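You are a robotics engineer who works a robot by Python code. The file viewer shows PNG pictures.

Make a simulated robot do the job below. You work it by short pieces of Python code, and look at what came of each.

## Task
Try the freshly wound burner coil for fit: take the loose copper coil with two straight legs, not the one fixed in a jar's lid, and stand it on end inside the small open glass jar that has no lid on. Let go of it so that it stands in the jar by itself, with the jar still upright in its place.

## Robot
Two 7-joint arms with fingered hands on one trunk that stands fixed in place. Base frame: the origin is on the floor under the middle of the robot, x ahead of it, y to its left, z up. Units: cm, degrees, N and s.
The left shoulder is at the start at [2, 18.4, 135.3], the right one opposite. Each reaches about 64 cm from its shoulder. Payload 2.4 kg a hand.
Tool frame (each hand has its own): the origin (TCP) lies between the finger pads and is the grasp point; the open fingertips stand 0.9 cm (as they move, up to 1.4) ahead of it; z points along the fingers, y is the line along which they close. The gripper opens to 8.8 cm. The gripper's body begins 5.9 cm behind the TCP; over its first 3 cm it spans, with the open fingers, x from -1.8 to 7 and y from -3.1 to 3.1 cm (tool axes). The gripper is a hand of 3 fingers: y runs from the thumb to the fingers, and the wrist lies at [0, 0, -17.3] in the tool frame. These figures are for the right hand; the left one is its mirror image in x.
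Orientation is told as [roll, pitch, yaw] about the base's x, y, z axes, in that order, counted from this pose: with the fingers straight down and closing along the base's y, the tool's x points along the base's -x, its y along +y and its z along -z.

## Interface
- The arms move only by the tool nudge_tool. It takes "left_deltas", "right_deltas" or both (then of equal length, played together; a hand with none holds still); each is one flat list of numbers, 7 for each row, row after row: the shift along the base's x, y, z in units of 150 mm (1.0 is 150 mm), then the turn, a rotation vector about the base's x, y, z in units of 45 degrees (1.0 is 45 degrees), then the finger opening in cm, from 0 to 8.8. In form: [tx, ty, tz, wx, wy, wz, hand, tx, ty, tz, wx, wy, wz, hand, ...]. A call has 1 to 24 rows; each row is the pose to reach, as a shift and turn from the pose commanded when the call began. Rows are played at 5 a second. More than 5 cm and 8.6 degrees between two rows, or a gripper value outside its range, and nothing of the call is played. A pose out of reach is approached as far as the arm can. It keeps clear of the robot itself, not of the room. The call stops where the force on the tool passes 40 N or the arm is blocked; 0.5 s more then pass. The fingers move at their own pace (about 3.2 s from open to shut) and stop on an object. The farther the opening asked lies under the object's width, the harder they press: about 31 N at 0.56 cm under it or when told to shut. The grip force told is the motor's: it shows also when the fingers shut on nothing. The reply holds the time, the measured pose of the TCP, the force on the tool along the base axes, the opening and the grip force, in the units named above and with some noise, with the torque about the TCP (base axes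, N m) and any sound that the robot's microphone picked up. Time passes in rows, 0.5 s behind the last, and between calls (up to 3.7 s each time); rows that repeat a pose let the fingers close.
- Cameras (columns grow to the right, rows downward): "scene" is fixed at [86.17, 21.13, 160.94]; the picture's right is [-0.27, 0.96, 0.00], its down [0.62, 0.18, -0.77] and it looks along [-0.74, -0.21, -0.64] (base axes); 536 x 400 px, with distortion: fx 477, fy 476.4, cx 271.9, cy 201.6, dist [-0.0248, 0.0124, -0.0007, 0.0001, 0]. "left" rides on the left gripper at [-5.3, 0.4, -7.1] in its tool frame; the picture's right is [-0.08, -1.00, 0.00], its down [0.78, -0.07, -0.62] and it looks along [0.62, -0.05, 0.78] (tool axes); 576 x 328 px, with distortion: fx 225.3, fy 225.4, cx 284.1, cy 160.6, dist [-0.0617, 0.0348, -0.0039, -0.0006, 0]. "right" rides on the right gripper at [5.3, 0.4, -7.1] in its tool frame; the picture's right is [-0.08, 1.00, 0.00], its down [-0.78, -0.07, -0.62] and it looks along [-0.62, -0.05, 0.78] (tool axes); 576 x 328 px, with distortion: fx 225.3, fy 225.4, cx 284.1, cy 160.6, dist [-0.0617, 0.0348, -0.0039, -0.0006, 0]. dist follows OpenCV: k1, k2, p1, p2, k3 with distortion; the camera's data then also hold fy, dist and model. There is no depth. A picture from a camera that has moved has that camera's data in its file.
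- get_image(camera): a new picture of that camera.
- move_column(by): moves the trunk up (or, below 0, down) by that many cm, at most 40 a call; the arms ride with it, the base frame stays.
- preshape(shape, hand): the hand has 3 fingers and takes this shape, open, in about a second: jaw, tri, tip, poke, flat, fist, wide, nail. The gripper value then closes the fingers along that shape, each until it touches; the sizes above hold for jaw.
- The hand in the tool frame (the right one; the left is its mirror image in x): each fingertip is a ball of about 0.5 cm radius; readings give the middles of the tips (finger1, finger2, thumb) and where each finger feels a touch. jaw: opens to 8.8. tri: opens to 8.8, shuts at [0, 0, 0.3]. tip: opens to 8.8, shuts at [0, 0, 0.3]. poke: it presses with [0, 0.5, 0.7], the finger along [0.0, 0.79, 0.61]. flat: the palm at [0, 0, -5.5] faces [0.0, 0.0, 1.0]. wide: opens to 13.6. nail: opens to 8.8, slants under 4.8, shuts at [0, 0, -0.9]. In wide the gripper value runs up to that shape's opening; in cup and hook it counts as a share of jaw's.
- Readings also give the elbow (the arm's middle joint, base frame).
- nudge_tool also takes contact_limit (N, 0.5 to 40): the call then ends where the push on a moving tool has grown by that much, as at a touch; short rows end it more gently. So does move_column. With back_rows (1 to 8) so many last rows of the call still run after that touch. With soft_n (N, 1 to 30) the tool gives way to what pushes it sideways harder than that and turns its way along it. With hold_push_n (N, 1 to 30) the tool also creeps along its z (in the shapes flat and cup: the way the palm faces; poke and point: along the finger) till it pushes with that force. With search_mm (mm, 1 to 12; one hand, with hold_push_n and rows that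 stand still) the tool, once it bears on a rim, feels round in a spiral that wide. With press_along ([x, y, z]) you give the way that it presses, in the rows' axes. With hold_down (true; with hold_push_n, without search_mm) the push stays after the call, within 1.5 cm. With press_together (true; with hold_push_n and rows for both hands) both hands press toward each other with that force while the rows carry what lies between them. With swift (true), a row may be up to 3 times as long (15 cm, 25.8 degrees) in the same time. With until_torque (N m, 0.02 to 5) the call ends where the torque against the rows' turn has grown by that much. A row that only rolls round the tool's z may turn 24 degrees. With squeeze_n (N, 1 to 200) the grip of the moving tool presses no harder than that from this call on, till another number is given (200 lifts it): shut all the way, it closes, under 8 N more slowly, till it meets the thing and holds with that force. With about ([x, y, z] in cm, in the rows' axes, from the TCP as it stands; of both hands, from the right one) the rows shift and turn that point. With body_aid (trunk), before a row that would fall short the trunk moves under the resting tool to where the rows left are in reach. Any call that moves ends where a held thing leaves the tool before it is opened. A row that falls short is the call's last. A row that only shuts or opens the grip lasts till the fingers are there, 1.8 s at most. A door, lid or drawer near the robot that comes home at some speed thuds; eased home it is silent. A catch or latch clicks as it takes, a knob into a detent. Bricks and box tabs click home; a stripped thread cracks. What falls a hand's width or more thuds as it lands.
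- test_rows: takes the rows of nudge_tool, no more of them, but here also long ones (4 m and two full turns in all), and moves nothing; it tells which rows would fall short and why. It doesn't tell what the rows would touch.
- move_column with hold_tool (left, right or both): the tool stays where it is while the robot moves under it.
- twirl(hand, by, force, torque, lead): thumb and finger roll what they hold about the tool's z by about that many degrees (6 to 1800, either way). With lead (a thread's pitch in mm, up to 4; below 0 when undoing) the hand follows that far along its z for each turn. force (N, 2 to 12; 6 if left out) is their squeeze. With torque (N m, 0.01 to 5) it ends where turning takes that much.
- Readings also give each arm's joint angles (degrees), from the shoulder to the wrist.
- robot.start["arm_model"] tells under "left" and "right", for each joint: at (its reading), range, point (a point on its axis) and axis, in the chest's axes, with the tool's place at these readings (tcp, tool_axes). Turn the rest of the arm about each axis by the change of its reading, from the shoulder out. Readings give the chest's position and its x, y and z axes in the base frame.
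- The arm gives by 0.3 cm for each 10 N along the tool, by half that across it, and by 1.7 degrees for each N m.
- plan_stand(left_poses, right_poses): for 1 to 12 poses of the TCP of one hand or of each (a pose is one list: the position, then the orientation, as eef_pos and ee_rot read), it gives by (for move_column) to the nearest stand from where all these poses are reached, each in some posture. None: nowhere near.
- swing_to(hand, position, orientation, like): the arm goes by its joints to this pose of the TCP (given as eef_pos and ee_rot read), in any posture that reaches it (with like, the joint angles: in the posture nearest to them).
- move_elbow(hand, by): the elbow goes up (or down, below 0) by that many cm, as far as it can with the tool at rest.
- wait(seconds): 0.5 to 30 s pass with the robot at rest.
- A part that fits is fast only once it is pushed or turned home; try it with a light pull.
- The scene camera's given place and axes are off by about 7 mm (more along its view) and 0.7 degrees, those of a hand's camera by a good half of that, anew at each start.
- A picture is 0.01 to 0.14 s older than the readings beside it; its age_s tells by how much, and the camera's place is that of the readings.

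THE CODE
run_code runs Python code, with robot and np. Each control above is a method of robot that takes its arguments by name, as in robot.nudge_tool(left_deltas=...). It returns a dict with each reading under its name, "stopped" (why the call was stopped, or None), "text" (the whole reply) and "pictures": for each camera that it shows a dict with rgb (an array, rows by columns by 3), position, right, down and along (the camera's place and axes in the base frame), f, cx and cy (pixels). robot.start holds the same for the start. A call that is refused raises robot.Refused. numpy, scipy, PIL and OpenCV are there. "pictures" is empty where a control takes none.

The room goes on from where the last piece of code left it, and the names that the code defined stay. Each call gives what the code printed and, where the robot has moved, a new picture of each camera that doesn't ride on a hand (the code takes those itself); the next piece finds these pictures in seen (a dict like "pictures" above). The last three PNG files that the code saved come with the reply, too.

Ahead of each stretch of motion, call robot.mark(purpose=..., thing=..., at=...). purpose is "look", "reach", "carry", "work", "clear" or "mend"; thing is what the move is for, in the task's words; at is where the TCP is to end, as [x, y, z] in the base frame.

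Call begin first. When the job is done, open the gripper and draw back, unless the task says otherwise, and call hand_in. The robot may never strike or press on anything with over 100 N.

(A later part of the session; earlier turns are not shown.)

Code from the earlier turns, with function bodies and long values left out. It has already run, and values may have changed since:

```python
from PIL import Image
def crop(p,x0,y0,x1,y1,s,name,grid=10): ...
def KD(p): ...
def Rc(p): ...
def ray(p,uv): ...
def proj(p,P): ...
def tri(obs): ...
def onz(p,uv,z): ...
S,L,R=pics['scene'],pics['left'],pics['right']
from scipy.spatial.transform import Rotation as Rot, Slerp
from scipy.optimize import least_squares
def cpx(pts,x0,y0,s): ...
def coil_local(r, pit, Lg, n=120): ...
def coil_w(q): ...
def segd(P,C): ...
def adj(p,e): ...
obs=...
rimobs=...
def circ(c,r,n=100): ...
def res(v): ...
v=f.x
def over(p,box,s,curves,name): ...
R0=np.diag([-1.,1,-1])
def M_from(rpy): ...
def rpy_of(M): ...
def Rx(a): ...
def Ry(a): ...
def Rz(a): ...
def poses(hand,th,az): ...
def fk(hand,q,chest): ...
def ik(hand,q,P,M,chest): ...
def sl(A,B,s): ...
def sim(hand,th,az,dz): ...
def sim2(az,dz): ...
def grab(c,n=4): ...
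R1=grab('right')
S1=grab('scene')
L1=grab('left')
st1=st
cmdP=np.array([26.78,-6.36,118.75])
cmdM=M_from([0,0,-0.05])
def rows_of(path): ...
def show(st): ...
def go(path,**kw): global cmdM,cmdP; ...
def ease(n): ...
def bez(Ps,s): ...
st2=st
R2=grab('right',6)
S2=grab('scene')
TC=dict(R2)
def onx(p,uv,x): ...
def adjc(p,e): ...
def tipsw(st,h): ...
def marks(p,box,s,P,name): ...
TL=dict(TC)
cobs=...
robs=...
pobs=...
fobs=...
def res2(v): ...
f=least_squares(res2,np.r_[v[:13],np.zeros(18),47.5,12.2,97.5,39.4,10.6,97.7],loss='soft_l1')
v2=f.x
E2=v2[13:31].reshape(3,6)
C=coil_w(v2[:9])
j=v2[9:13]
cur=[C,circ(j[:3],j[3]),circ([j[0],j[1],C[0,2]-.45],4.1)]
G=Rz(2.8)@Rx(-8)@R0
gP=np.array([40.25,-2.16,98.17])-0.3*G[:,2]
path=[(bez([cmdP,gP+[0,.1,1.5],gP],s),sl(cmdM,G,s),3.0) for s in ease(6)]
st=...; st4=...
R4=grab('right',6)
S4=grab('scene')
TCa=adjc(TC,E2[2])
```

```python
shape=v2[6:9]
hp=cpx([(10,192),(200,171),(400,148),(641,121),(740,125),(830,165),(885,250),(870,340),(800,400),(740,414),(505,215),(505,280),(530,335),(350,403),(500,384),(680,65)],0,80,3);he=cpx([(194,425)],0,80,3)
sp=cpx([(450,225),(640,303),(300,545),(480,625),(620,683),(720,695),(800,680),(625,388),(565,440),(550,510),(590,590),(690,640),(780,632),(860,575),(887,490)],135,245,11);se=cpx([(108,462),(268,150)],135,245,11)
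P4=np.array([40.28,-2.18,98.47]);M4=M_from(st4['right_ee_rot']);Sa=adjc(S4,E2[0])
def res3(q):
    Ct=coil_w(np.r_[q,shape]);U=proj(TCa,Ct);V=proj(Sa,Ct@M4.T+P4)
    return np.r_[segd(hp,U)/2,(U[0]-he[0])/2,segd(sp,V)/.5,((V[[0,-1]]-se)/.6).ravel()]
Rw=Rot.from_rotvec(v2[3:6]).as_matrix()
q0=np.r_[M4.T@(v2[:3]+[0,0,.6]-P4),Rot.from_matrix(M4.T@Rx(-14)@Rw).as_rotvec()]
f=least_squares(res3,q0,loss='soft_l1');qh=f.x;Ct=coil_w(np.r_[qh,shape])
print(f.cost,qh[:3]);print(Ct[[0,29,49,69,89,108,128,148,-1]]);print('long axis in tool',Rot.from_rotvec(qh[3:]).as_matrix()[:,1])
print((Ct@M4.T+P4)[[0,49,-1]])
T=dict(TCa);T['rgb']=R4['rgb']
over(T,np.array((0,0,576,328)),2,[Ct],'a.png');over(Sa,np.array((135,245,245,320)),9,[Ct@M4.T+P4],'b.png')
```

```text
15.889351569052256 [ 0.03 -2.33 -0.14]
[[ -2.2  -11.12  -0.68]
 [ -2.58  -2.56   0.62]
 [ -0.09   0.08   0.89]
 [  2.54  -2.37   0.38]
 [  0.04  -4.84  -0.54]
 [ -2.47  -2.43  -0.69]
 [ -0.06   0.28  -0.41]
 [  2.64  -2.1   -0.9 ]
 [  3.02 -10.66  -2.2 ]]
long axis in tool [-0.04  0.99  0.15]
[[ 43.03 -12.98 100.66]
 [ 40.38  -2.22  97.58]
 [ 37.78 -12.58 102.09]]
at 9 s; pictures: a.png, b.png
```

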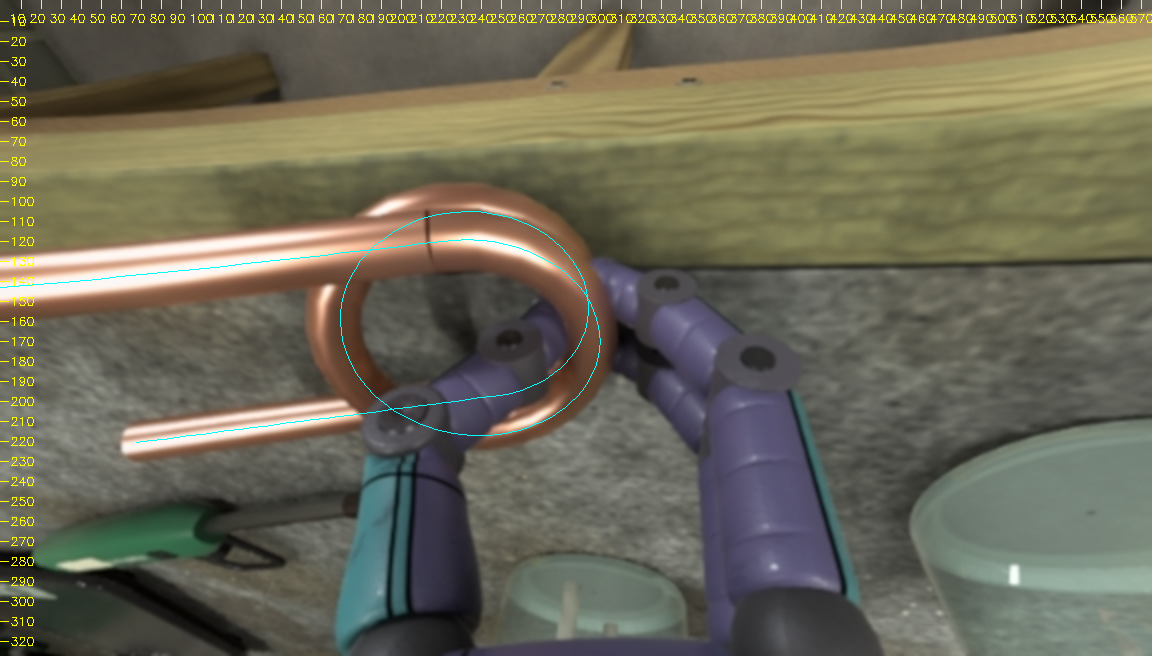

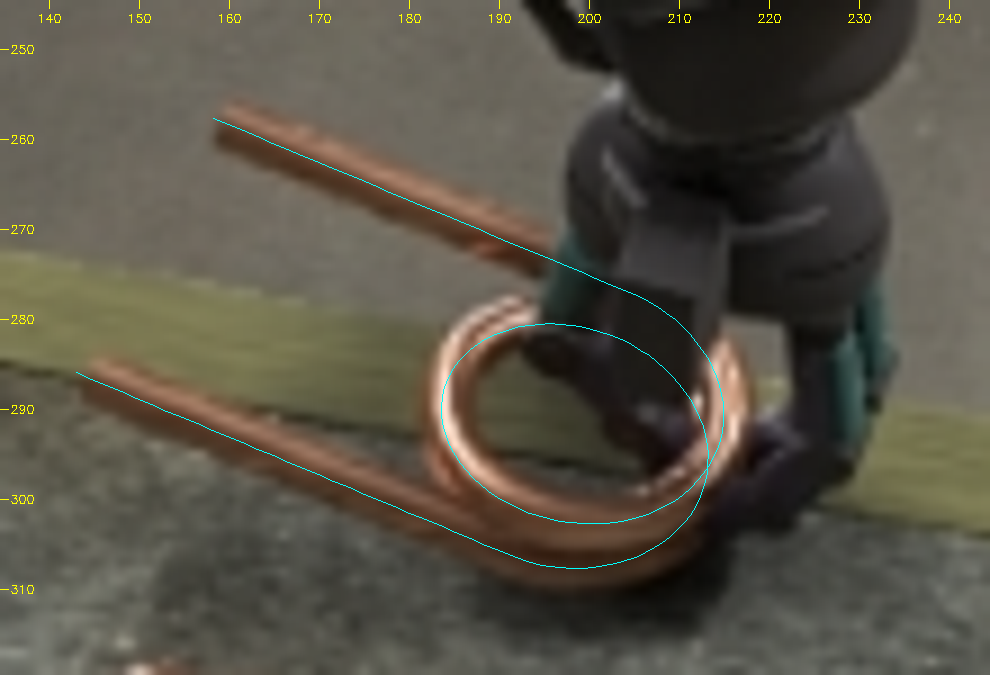

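```python
J=np.array([46.9,12.08])
def coil_frame(Ct):
    feet=(Ct[0]+Ct[-1])/2;up=(Ct[29]+Ct[148])/2-feet;up/=np.linalg.norm(up)
    a=Ct[0]-Ct[-1];a-=up*(a@up);a/=np.linalg.norm(a)
    return feet,np.c_[a,np.cross(up,a),up]
def place_pose(Ct,legaz,lean,feetpos):
    feet,F=coil_frame(Ct);M=Rz(legaz)@Rx(-lean)@F.T
    return np.array(feetpos)-M@feet,M
LEG=-6
hP,hM=place_pose(Ct,LEG,10,[J[0],J[1],106.0]);print(hP,hM[:,2],hM[:,0],rpy_of(hM))
n=20
path=[]
for s in ease(n):
    path.append((bez([cmdP,cmdP+[0,0,12],hP+[-1.5,-6,1.5],hP],s),sl(cmdM,hM,np.clip((s-.04)/.96,0,1)),0.0))
pp,pm=cmdP,cmdM
for P,M,w in path:
    W=Ct@M.T+P;d=np.hypot(np.linalg.norm(W[:,:2]-J,axis=1)-3.8,W[:,2]-104.5).min()
    print(P,'minz %.1f rim %.1f step %.1f %.1f'%(W[:,2].min(),d,np.linalg.norm(P-pp),np.degrees(Rot.from_matrix(M@pm.T).magnitude())));pp,pm=P,M
print(robot.test_rows(right_deltas=rows_of(path+[(hP-[0,0,4],hM,0),(hP-[0,0,8.7],hM,0)]))['text'])
```

```text
[ 46.96  13.81 116.85] [ 0.38  0.93 -0.02] [-0.92  0.37 -0.09] [ 89.03  -5.31 -22.11]
[40.25 -2.12 98.73] minz 97.8 rim 12.5 step 0.3 0.0
[40.26 -2.1  99.47] minz 98.6 rim 12.2 step 0.7 0.0
[ 40.3   -2.01 100.61] minz 99.7 rim 11.8 step 1.1 2.1
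[ 40.41  -1.81 102.07] minz 101.2 rim 11.2 step 1.5 4.4
[ 40.6   -1.44 103.77] minz 102.9 rim 10.7 step 1.7 5.4
[ 40.89  -0.87 105.61] minz 104.6 rim 10.0 step 2.0 6.1
[ 41.29  -0.06 107.51] minz 105.3 rim 9.3 step 2.1 6.7
[ 41.8    0.97 109.38] minz 105.9 rim 8.9 step 2.2 7.2
[ 42.39   2.2  111.14] minz 106.4 rim 8.8 step 2.2 7.5
[ 43.04   3.6  112.72] minz 106.8 rim 9.0 step 2.2 7.7
[ 43.72   5.09 114.08] minz 107.0 rim 9.2 step 2.1 7.7
[ 44.38   6.62 115.18] minz 107.1 rim 8.5 step 2.0 7.5
[ 45.     8.12 116.  ] minz 107.1 rim 7.1 step 1.8 7.2
[ 45.56   9.51 116.56] minz 107.0 rim 5.2 step 1.6 6.7
[ 46.02  10.77 116.89] minz 106.8 rim 3.4 step 1.4 6.1
[ 46.38  11.83 117.02] minz 106.6 rim 2.2 step 1.1 5.4
[ 46.64  12.68 117.02] minz 106.4 rim 1.9 step 0.9 4.4
[ 46.82  13.3  116.96] minz 106.2 rim 1.9 step 0.6 3.4
[ 46.92  13.68 116.88] minz 106.1 rim 1.9 step 0.4 2.1
[ 46.96  13.81 116.85] minz 106.0 rim 1.8 step 0.1 0.7
every row is in reach
right fingertips at the last pose, as now bent (base frame): [[46.3, 14.4, 108.5], [47.8, 13.9, 108.7], [47.1, 13.9, 107.6]]
at 9 s; pictures: scene
```

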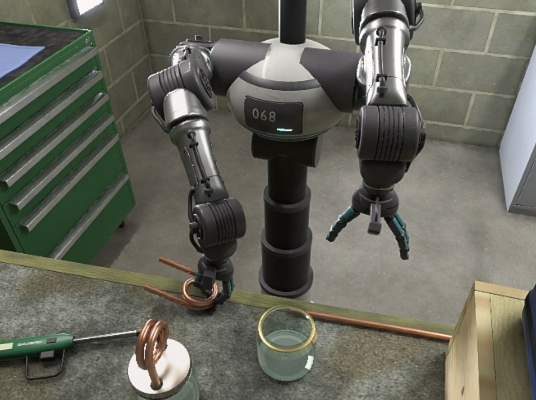

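```python
robot.mark(purpose='carry',thing='loose copper coil',at=[float(x) for x in hP])
st=go(path);st5=st
R5=grab('right',6);S5=grab('scene',6);L5=grab('left',3)
P5=np.array(st['right_eef_pos']);M5=M_from(st['right_ee_rot'])
cur=[Ct@M5.T+P5,circ(j[:3],j[3])]
over(adjc(R5,E2[2]),np.array((0,0,576,328)),2,cur,'a.png');over(adjc(S5,E2[0]),np.array((230,225,350,390)),7,cur,'b.png');crop(S5,245,235,335,360,9,'c.png')
```

```text
stopped None
time: 14.2
right_eef_pos: [47.03, 13.82, 116.75]
right_ee_rot: [89.0, -5.1, -22.1]
right_contact_force: [0.4, 0.0, -1.4]
right_wrist_torque: [0.02, 0.03, -0.01]
right_width: 0.09
right_grip_force: 24.9
right_shape: jaw
right_fingertips: [[0.87, 0.37, 0.28], [-0.76, 0.45, 0.28], [-0.03, -0.58, 0.2]]
right_touch: [[0.55, 0.31, 0.62], [-0.45, 0.38, 0.77], [-0.01, -0.47, 0.48]]
right_joint angles: [82.2, 7.8, 95.5, 64.1, -16.3, -12.1, -87.7]
right_elbow: [26.26, -19.25, 117.07]
right joints allow a turn about the tool's z of: [320.0, -120.0]
trunk travel left (down, up): [-41.6, 41.4]
chest position: [-0.01, 0.08, 120.26]
chest axes: [[1.0, 0.0, -0.0004], [0.0, 1.0, 0.0], [0.0004, 0.0, 1.0]]
at 14 s; pictures: scene, a.png, b.png, c.png
```

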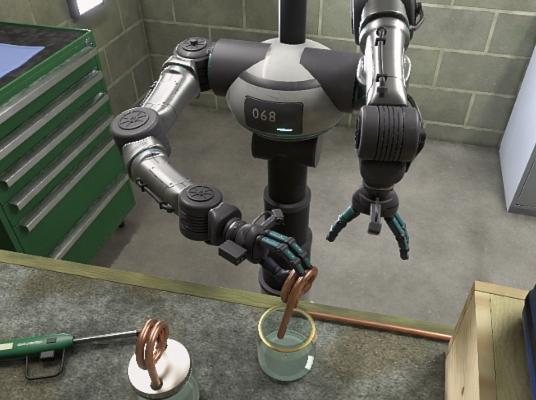

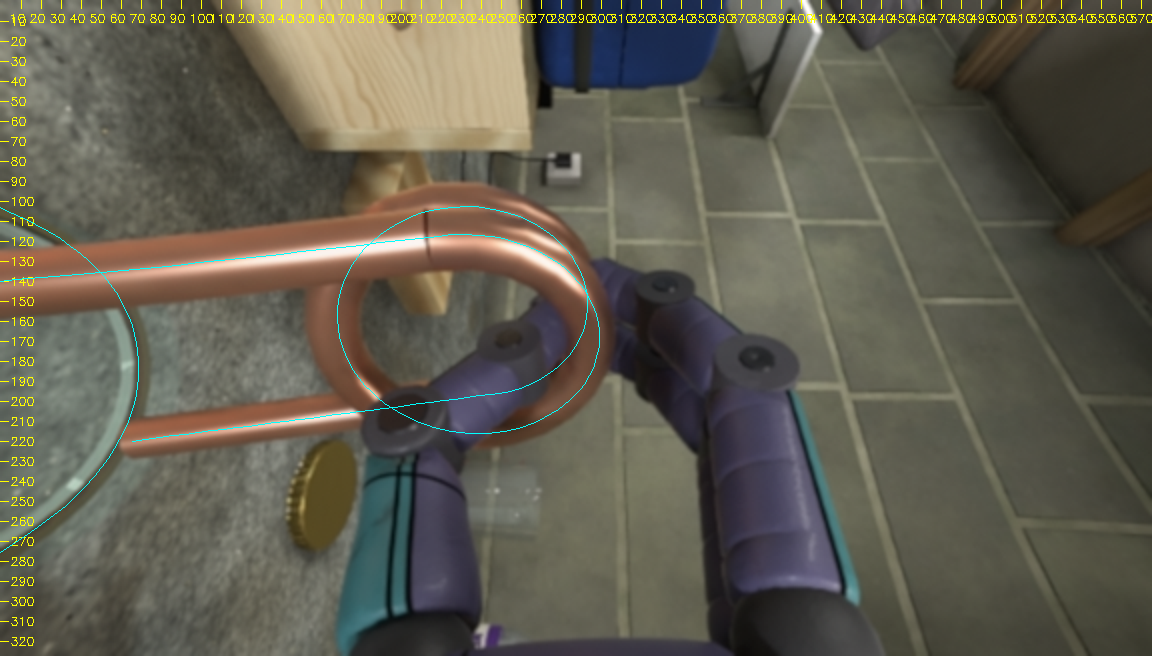

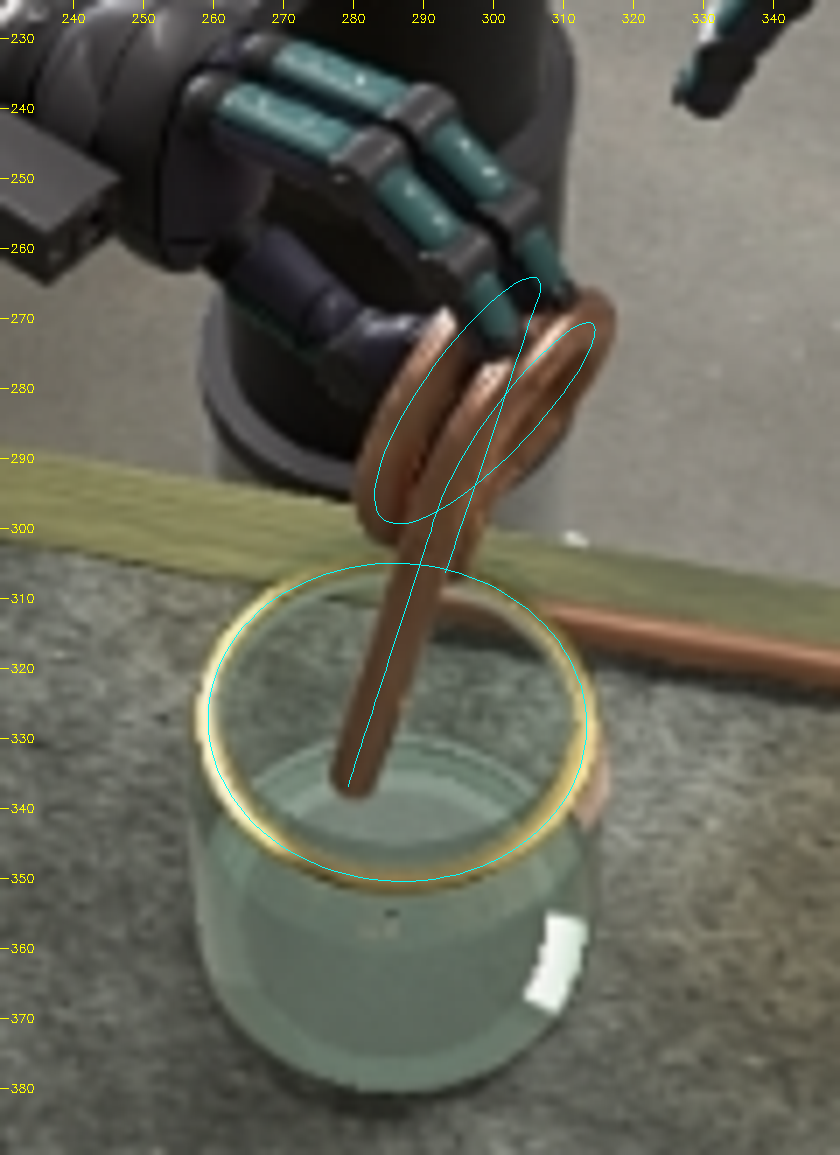

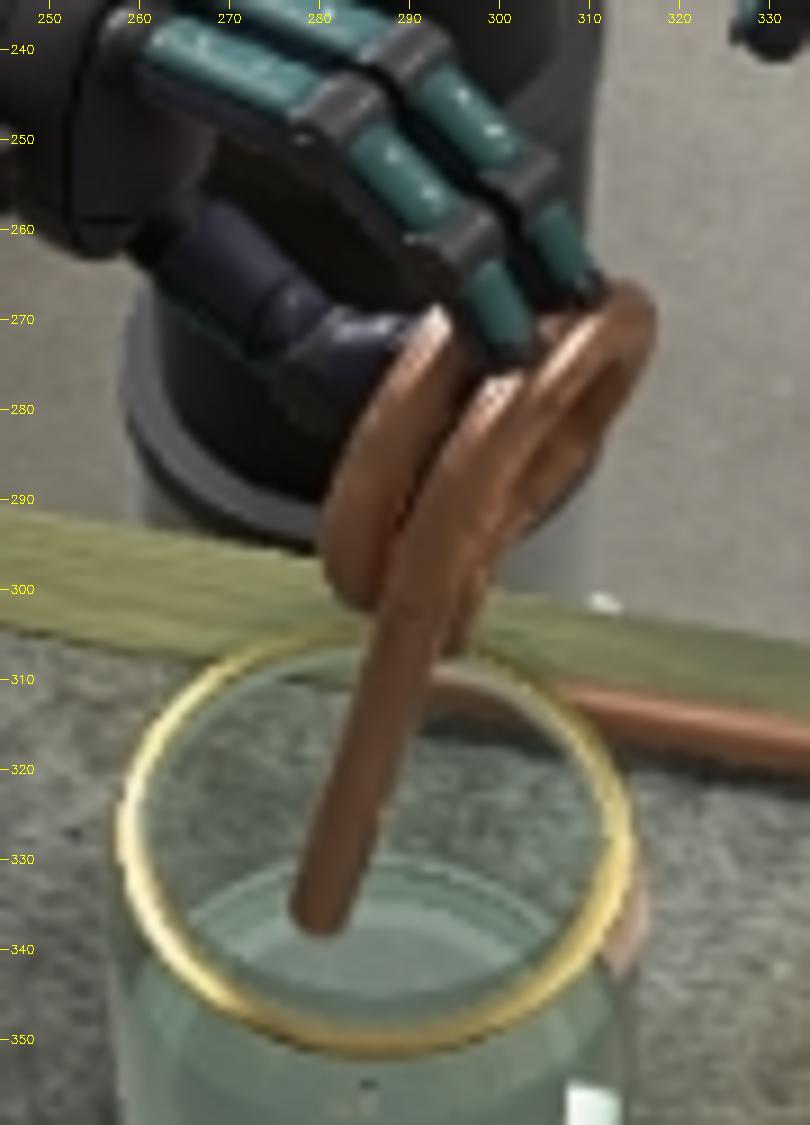

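```python
crop(R5,0,90,130,290,5,'a.png',20)
rs=[robot.get_image(camera='right') for _ in range(8)]
print([k for k in rs[0].keys()])
Mc=Rc(R5).T@np.linalg.inv(Rc(TC).T);print(rpy_of(Mc),R5['position']-Mc@np.array([5.37,.47,-7.1]))
Mc4=Rc(R4).T@np.linalg.inv(Rc(TC).T);print(rpy_of(Mc4),R4['position']-Mc4@np.array([5.37,.47,-7.1]))
print(np.std([r['pictures']['right']['position'] for r in rs],0))
over(adjc(L5,E2[1]),np.array((330,0,576,120)),4,cur,'b.png')
```

```text
['stopped', 'text', 'taken', 'pictures']
[ 89.06  -5.09 -22.01] [ 47.21  13.77 116.7 ]
[-7.84 -0.12  2.88] [40.33 -2.1  98.4 ]
[0. 0. 0.]
at 14 s; pictures: a.png, b.png
```

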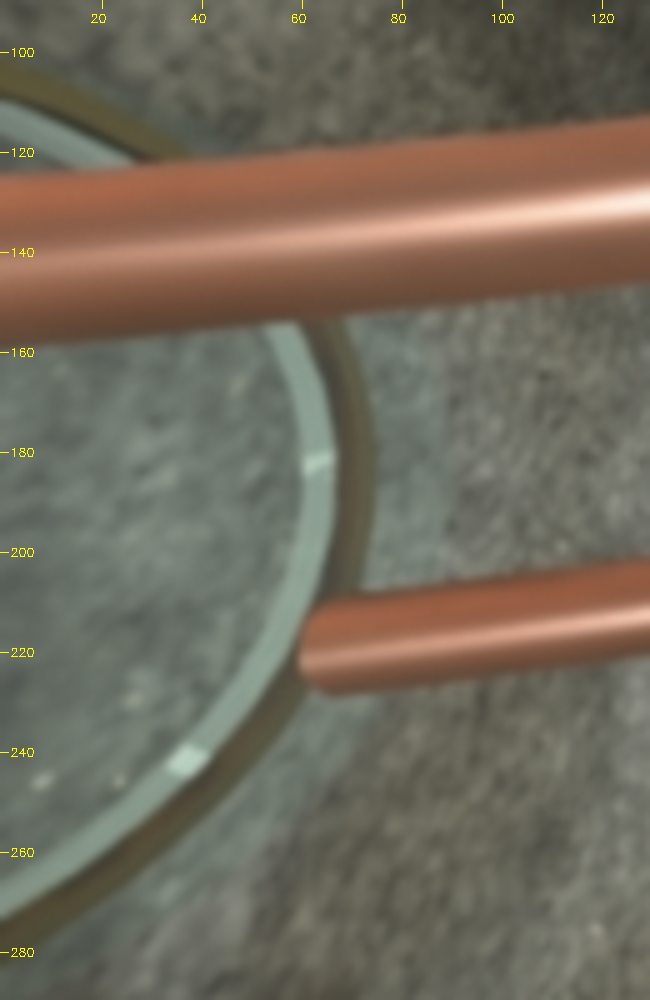

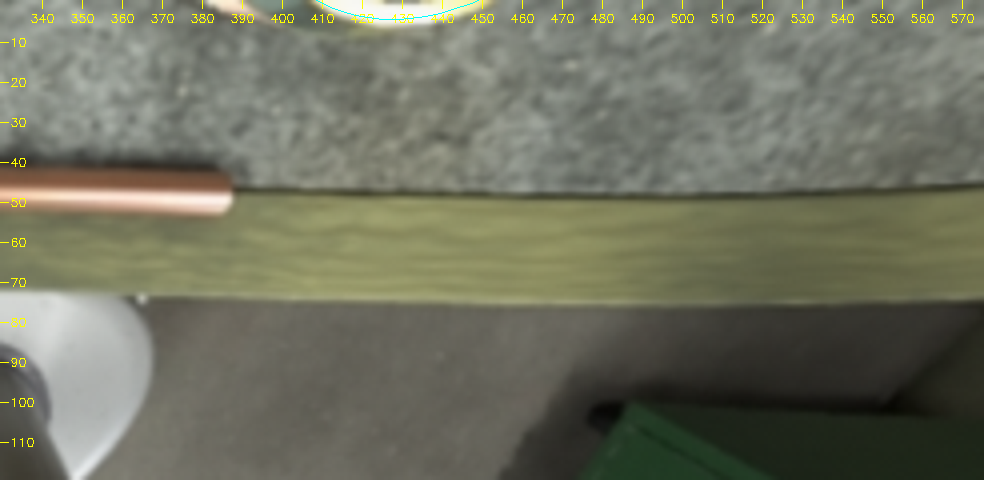

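```python
rp=cpx([(10,85),(80,112),(140,145),(335,355),(355,450),(350,550),(285,695),(220,775),(140,845),(60,902),(10,932)],0,90,5)
sp5=cpx([(357,780),(392,670),(412,608),(438,520),(490,415),(560,350),(620,308),(360,570),(360,490),(395,400),(435,330)],245,235,9);se5=cpx([(319,912)],245,235,9)
Ra5=adjc(R5,E2[2]);Sa5=adjc(S5,E2[0])
def res5(x):
    Cw=coil_w(np.r_[x[:6],x[12:15]]);cam=adjc(Ra5,x[6:12]);U=proj(cam,Cw);V=proj(Sa5,Cw)
    return np.r_[segd(hp,U)/2,(U[0]-he[0])/1.5,segd(sp5,V)/.5,(V[0]-se5[0])/.4,segd(rp,proj(cam,circ(j[:3],j[3])))/1.0,x[6:9]/.12,x[9:12]/np.radians(.2),(x[12:15]-shape)/[.04,.06,.12]]
x0=np.r_[M5@qh[:3]+P5,Rot.from_matrix(M5@Rot.from_rotvec(qh[3:]).as_matrix()).as_rotvec(),np.zeros(6),shape]
f=least_squares(res5,x0,loss='soft_l1');x=f.x;Cw=coil_w(np.r_[x[:6],x[12:15]])
feet,F=coil_frame(Cw);print(f.cost,x[6:9],x[12:],Cw[[0,-1]],feet,F,np.degrees(np.arccos(F[2,2])))
```

```text
8.585112101523045 [ 0.01 -0.08 -0.08] [2.55 1.33 8.67] [[ 49.49  11.84 105.87]
 [ 44.04  12.26 105.86]] [ 46.77  12.05 105.87] [[ 1.    0.08  0.01]
 [-0.08  0.98  0.16]
 [ 0.   -0.16  0.99]] 9.377228972406147
at 14 s; pictures: none, as the robot has not moved
```

```python
Ct5=(Cw-cmdP)@cmdM
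ds=[.4,1.2,2.5,4,5.5,6.8,7.3,7.7,7.95]+list(np.arange(8.1,8.95,.1))
path=[(cmdP+[.1*min(1,d/1.0),-.15*d/8.5,-d],cmdM,0.0) for d in ds]
robot.mark(purpose='carry',thing='loose copper coil',at=[float(a) for a in cmdP+[.1,-.15,-8.45]])
keepM=cmdM.copy()
st=go(path,contact_limit=2.5);st6=st
R6=grab('right',4);S6=grab('scene',4)
P6=np.array(st['right_eef_pos']);M6=M_from(st['right_ee_rot'])
cur=[Cw+P6-P5,circ(j[:3],j[3])];print(cur[0][[0,-1]])
over(adjc(R6,E2[2]),np.array((0,0,576,328)),2,cur,'a.png');over(adjc(S6,E2[0]),np.array((220,255,340,395)),7,cur,'b.png')
```

```text
stopped stopped in row 13 (right hand): the force on the tool changed by as much as was asked; the commanded pose now lies on the row's line, as far along as the tool got
time: 18.9
right_eef_pos: [47.06, 13.57, 108.75]
right_ee_rot: [89.1, -5.2, -22.0]
right_contact_force: [0.5, -0.5, -0.9]
right_wrist_torque: [0.0, 0.0, -0.01]
right_width: 0.03
right_grip_force: 25.1
right_shape: jaw
right_fingertips: [[0.87, 0.37, 0.28], [-0.8, 0.48, 0.22], [-0.03, -0.58, 0.2]]
right_touch: [[0.57, 0.11, 0.61], [-0.5, 0.3, 0.72], [-0.05, -0.47, 0.44]]
right_joint angles: [66.7, 4.1, 104.5, 55.7, -20.1, -18.7, -101.9]
right_elbow: [24.34, -17.38, 111.37]
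right joints allow a turn about the tool's z of: [330.0, -90.0]
trunk travel left (down, up): [-41.6, 41.4]
chest position: [-0.01, 0.07, 120.26]
chest axes: [[1.0, 0.0, -0.0003], [0.0, 1.0, 0.0001], [0.0003, -0.0001, 1.0]]
stopped in row 13 (right hand): the force on the tool changed by as much as was asked; the commanded pose now lies on the row's line, as far along as the tool got
[[49.52 11.59 97.87]
 [44.07 12.01 97.86]]
at 19 s; pictures: scene, a.png, b.png
```

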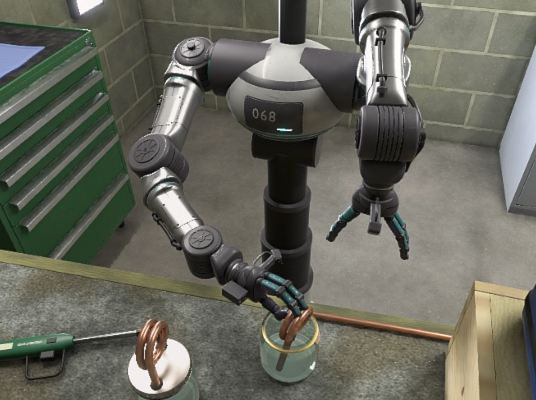

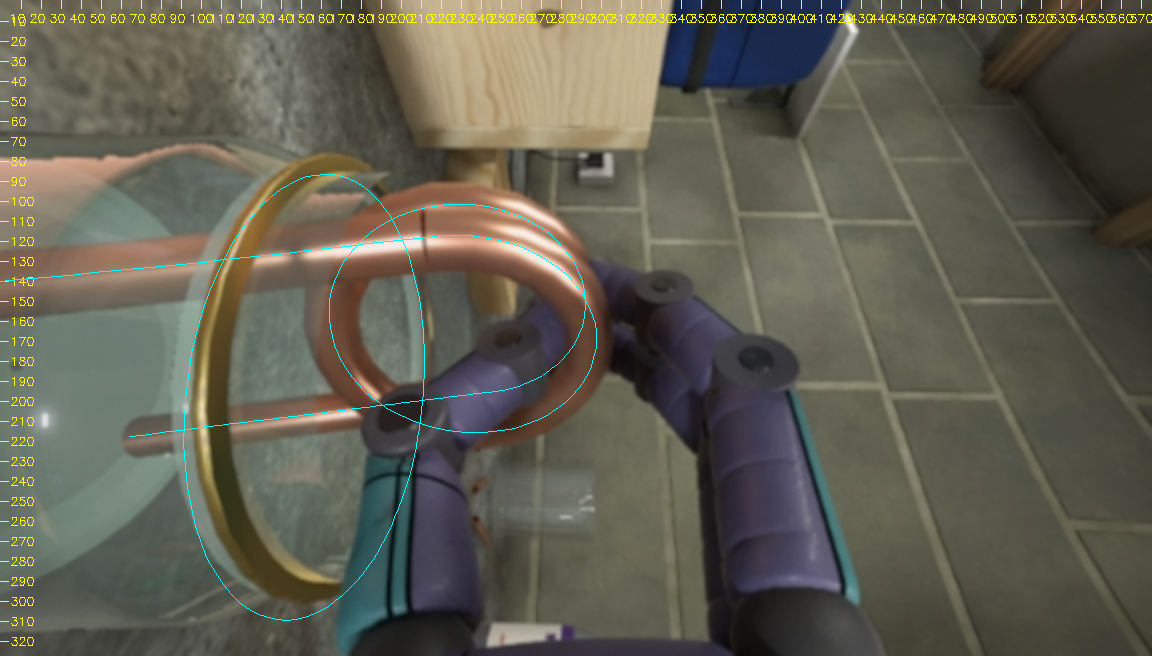

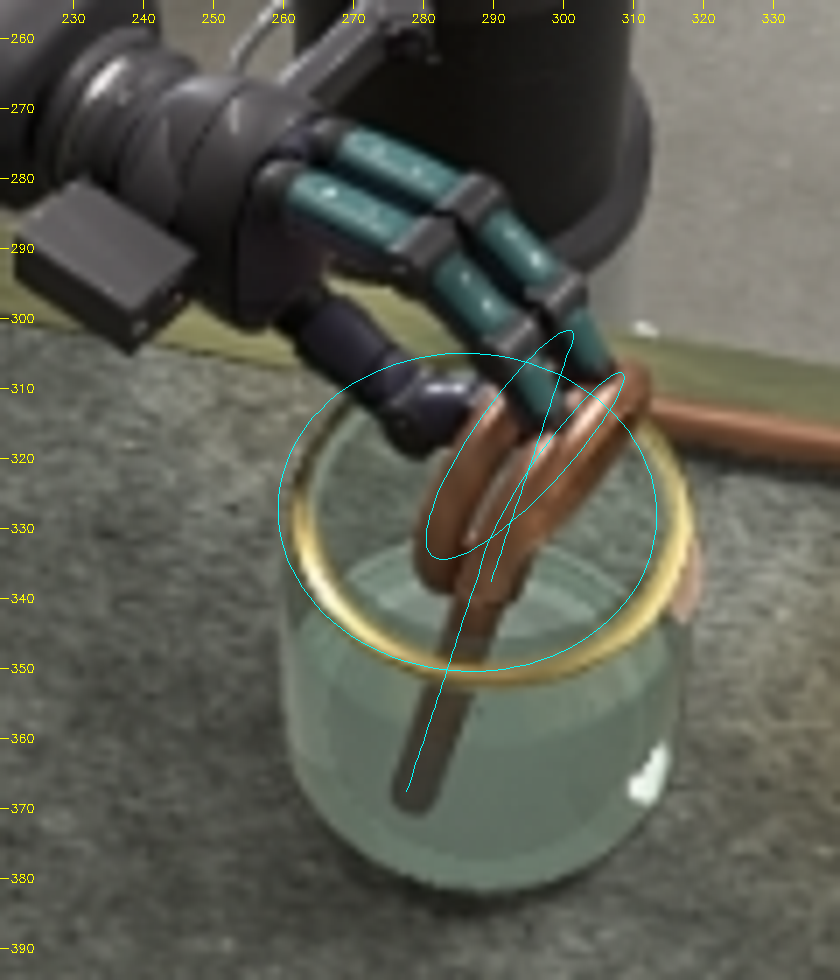

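```python
a=crop(S2,245,295,330,392,7,'a.png');b=crop(S6,245,295,330,392,7,'a.png');Image.fromarray(np.hstack([a,b])).save('a.png')
crop(R6,0,55,260,328,4,'b.png',20)
L6=grab('left',3)
a=crop(L5,340,0,500,30,7,'c.png');b=crop(L6,340,0,500,30,7,'c.png');Image.fromarray(np.vstack([a,b])).save('c.png')
```

```text
at 19 s; pictures: a.png, b.png, c.png
```

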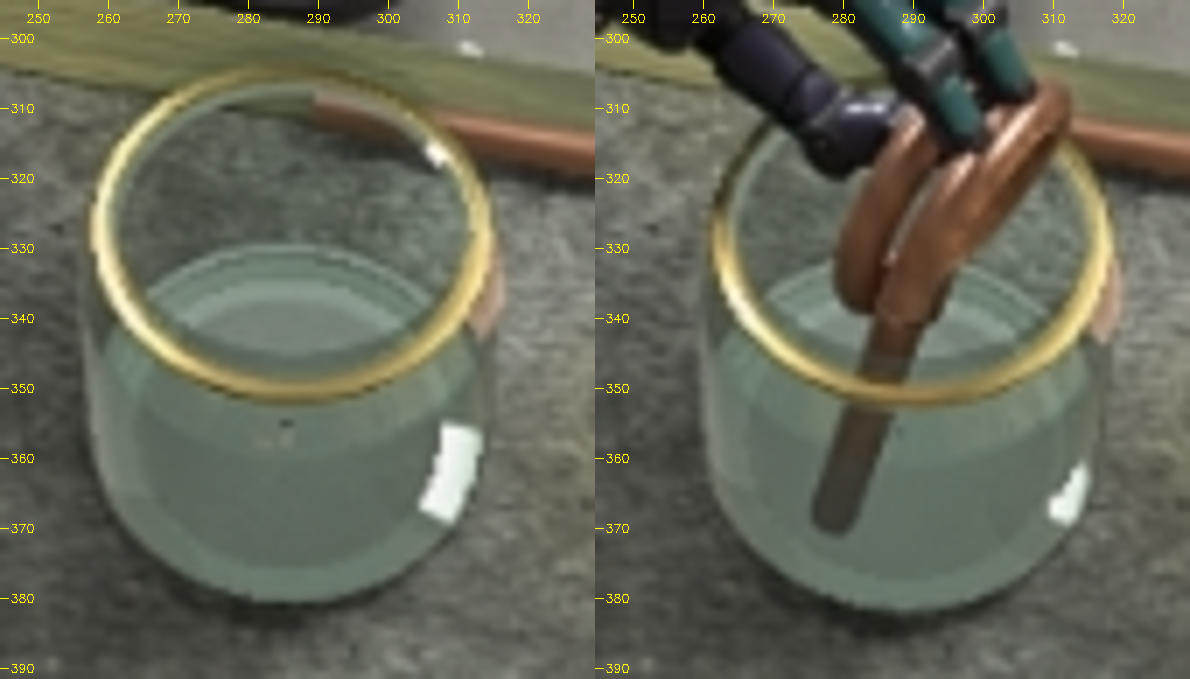

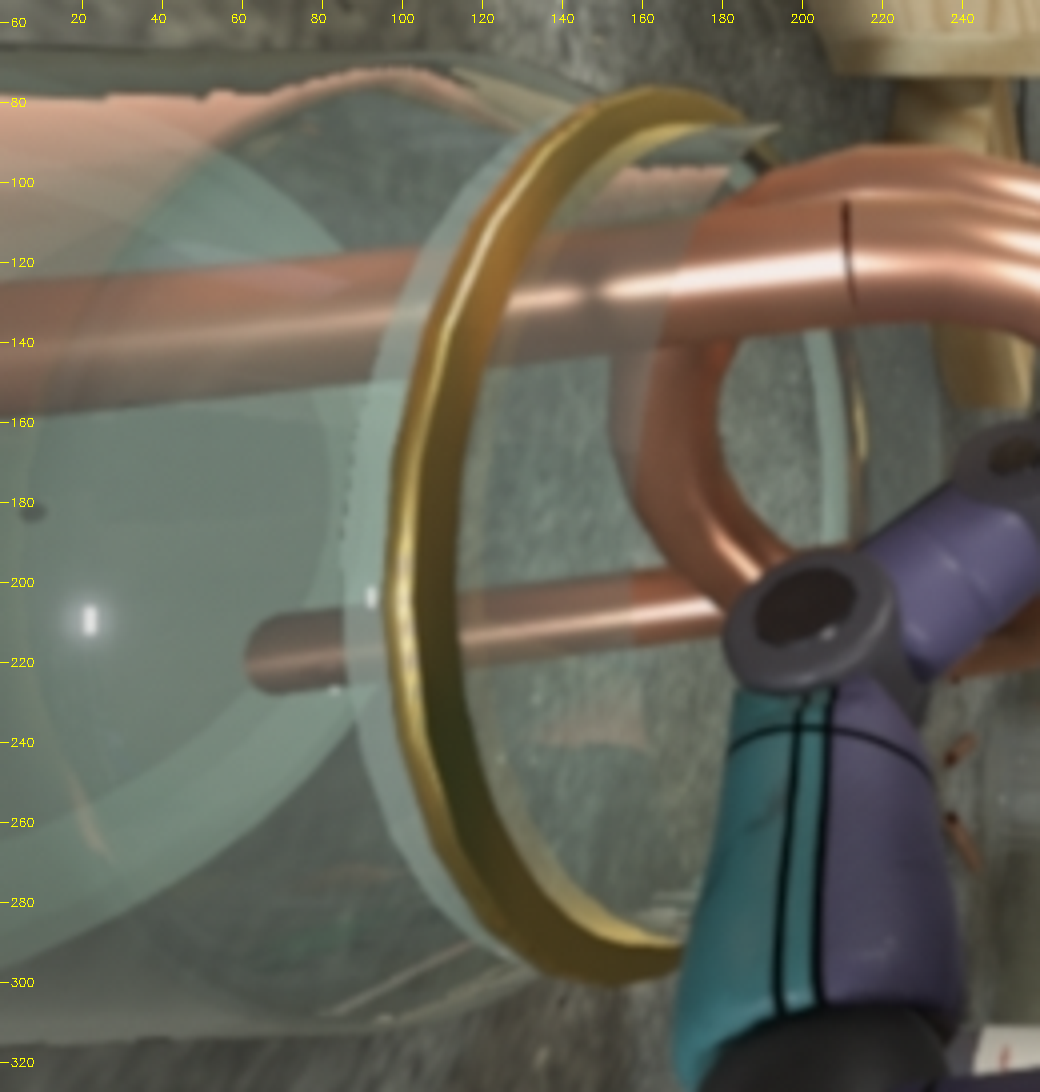

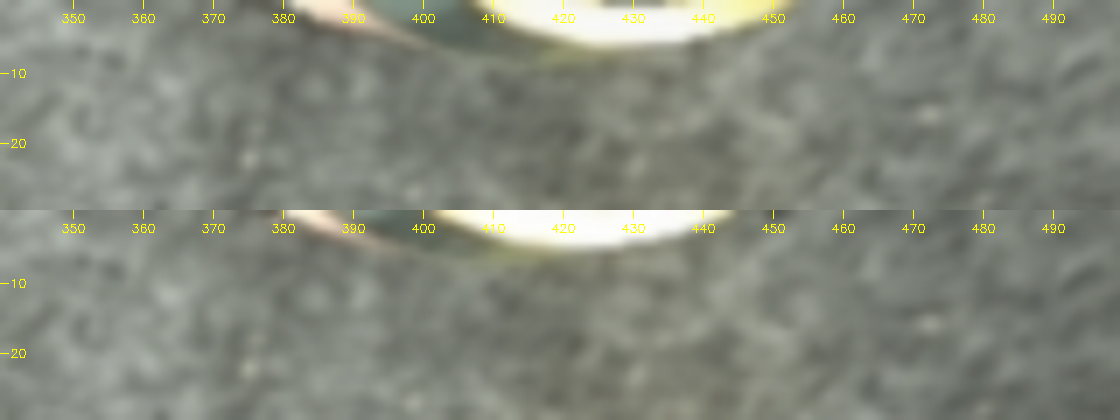

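```python
Ra6=adjc(R6,E2[2]);Sa6=adjc(S6,E2[0])
g6=cpx([(660,103),(590,125),(520,195),(460,320),(428,480),(422,620),(445,770),(500,890),(560,950),(630,968)],0,55,4)
s6=cpx([(720-595,235),(742-595,310),(810-595,370),(915-595,395),(1020-595,370),(1083-595,310),(1103-595,240),(1085-595,170),(740-595,168)],245,295,7)
top6=cpx([(690,225),(668,330),(640,500),(635,600),(632,720),(645,850),(775,130),(720,170)],0,55,4)
def r6(x):
    return np.r_[segd(g6,proj(Ra6,circ(x[:3],x[3],200)))/2,segd(s6,proj(Sa6,circ(x[:3],x[3])))/.5,segd(top6,proj(Ra6,circ([x[0],x[1],x[4]],x[5],200)))/2]
f=least_squares(r6,[47,12.6,104.5,3.79,105.3,3.5]);y=f.x;print(f.cost,y)
o,d=ray(Ra6,(7.8,182.5));t_=((y[:2]-o[:2])@d[:2])/(d[:2]@d[:2]);print('dot',o+t_*d)
cur=[circ(y[:3],y[3]),circ([y[0],y[1],y[4]],y[5]),circ([y[0],y[1],97.8],3.85),circ([y[0],y[1],97.4],3.3)]
over(Ra6,np.array((0,40,330,328)),3,cur,'a.png')
for nm,pts in [('shut',[(181,213),(181,235),(174,270),(167,310)]),('w3',[(149,225),(156,250),(157,285),(160,320)]),('open',[(144,228),(151,250),(153,285),(157,320)])]:
    Tt=np.array([onx(TCa,u,0.3) for u in pts]);W=Tt@M6.T+P6
    print(nm,np.c_[Tt[:,1:],np.linalg.norm(W[:,:2]-y[:2],axis=1),W[:,2]])
```

```text
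16.5535808769318 [ 46.93  12.51 104.61   3.83 105.71   3.68]
dot [47.   12.35 97.65]
shut [[ -3.66  -2.58   1.63 105.11]
 [ -3.36  -3.41   2.45 105.43]
 [ -3.17  -4.47   3.5  105.64]
 [ -2.97  -5.4    4.43 105.85]]
w3 [[ -4.57  -3.01   2.06 104.22]
 [ -3.93  -3.88   2.92 104.87]
 [ -3.46  -4.84   3.88 105.35]
 [ -3.05  -5.59   4.62 105.78]]
open [[ -4.68  -3.12   2.16 104.11]
 [ -4.08  -3.88   2.92 104.72]
 [ -3.57  -4.84   3.87 105.24]
 [ -3.12  -5.59   4.62 105.71]]
at 19 s; pictures: a.png
```

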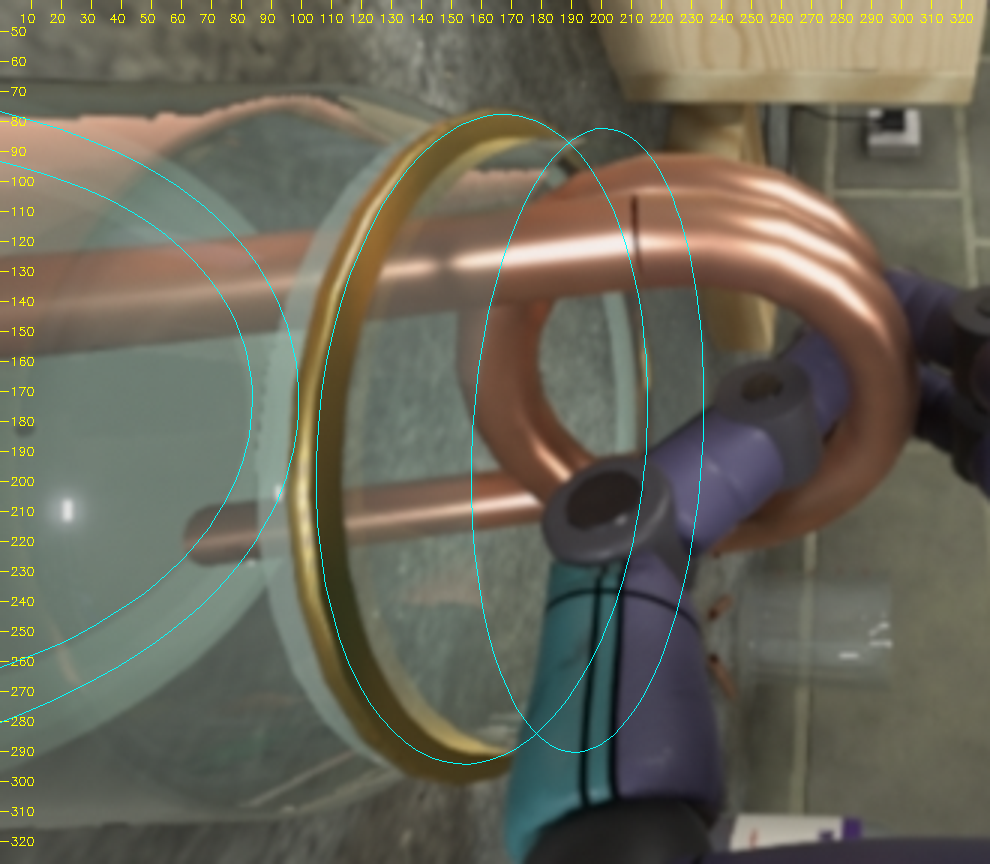

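```python
ws=np.arange(.5,7.01,.5);hs=[.1,.22,.36,.5,.65,.82,1.0,1.2,1.4,1.6,1.8,2.0,2.15,2.25]
robot.mark(purpose='clear',thing='loose copper coil',at=[float(a) for a in cmdP+[0,0,2.25]])
st=go([(cmdP+[0,0,h],cmdM,float(w)) for w,h in zip(ws,hs)]);st7=st
R7=grab('right',4);S7=grab('scene',4)
over(adjc(R7,E2[2]),np.array((0,0,576,328)),2,cur[:2],'a.png');over(adjc(S7,E2[0]),np.array((220,245,340,395)),7,cur[:2],'b.png')
```

```text
stopped None
time: 22.9
right_eef_pos: [47.09, 13.54, 110.9]
right_ee_rot: [89.1, -5.2, -22.0]
right_contact_force: [-0.5, 0.6, -0.1]
right_wrist_torque: [-0.02, -0.02, 0.04]
right_width: 6.9
right_grip_force: 0.0
right_shape: jaw
right_fingertips: [[0.78, 3.99, 0.22], [-0.81, 3.98, 0.45], [0.01, -4.12, 0.28]]
right_joint angles: [70.6, 5.4, 102.1, 58.5, -19.4, -16.5, -97.9]
right_elbow: [24.82, -18.37, 112.7]
right joints allow a turn about the tool's z of: [320.0, -100.0]
trunk travel left (down, up): [-41.6, 41.4]
chest position: [-0.01, 0.09, 120.26]
chest axes: [[1.0, 0.0, -0.0003], [0.0, 1.0, 0.0], [0.0003, 0.0, 1.0]]
at 23 s; pictures: scene, a.png, b.png
```

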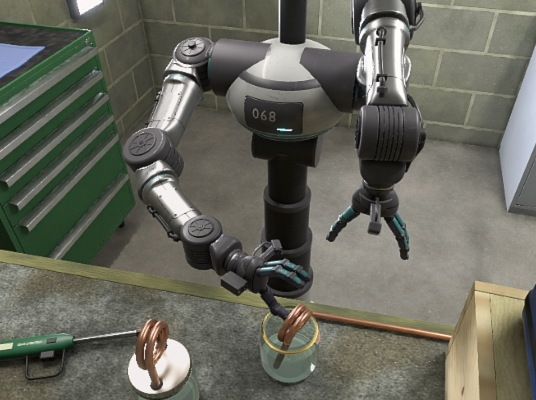

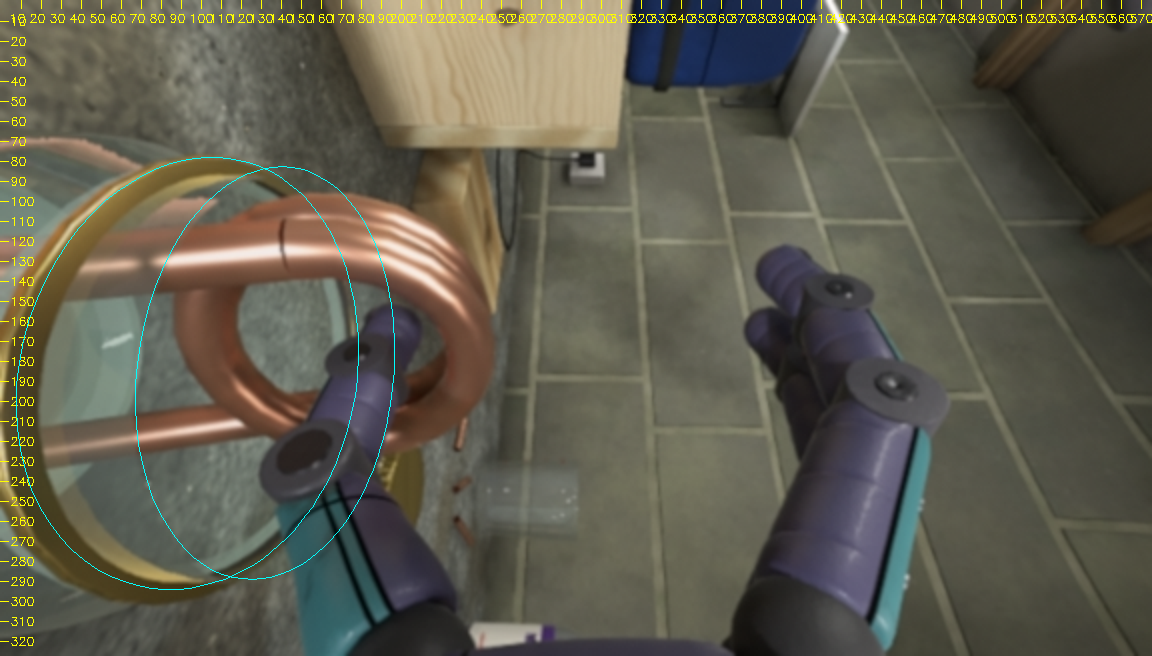

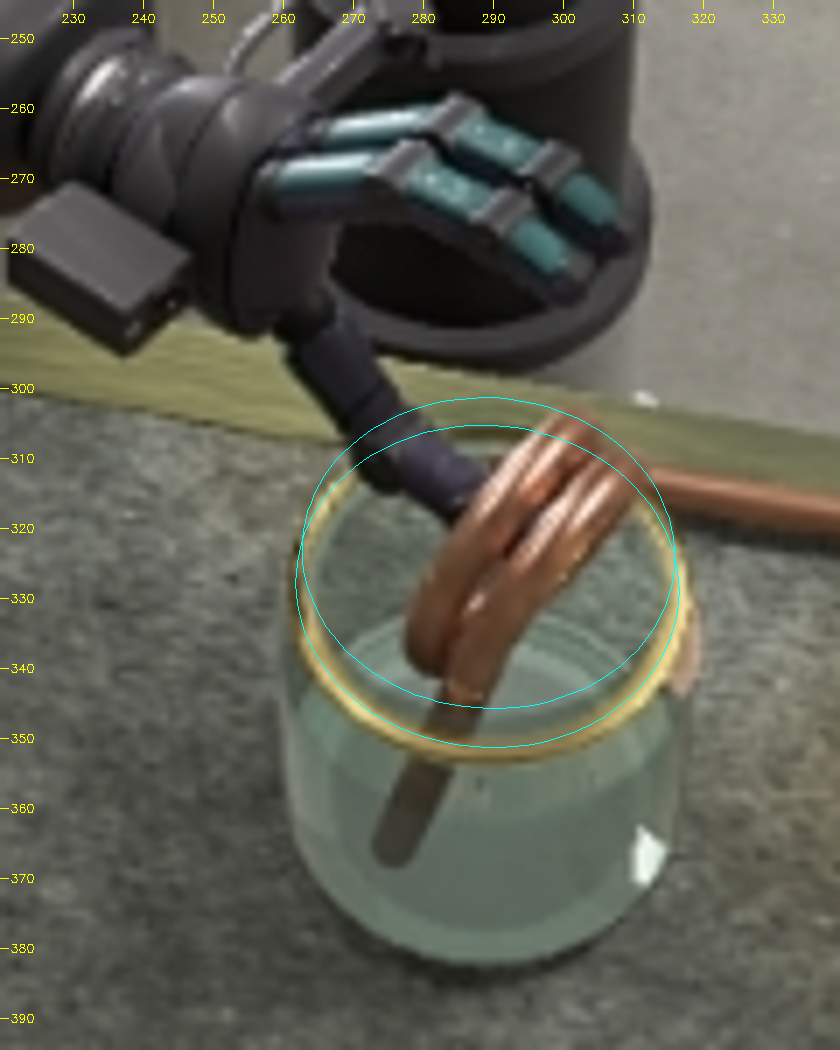

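```python
back=-cmdM[:,2].copy();back[2]=0;back/=np.linalg.norm(back)
end=cmdP+11*back+[0,0,6]
robot.mark(purpose='clear',thing='loose copper coil',at=[float(a) for a in end])
st=go([(bez([cmdP,cmdP+8*back+[0,0,.8],end],s),cmdM,7.0) for s in ease(10)])
R8=grab('right',4);S8=grab('scene',4)
crop(R8,0,0,576,328,2,'a.png',50);crop(S8,245,290,335,392,9,'b.png');crop(R8,60,0,260,140,6,'c.png',20)
```

```text
stopped None
time: 25.1
right_eef_pos: [42.87, 3.47, 116.93]
right_ee_rot: [89.0, -5.1, -22.0]
right_contact_force: [0.3, -0.1, 0.3]
right_wrist_torque: [0.02, 0.02, -0.01]
right_width: 6.94
right_grip_force: 0.1
right_shape: jaw
right_fingertips: [[0.78, 3.99, 0.22], [-0.81, 3.98, 0.45], [0.01, -4.12, 0.28]]
right_joint angles: [81.4, 35.5, 94.7, 95.1, -15.7, -8.7, -86.5]
right_elbow: [22.69, -30.08, 117.41]
right joints allow a turn about the tool's z of: [330.0, -130.0]
trunk travel left (down, up): [-41.6, 41.4]
chest position: [-0.01, 0.08, 120.26]
chest axes: [[1.0, 0.0, -0.0003], [0.0, 1.0, 0.0], [0.0003, 0.0, 1.0]]
at 25 s; pictures: scene, a.png, b.png, c.png
```

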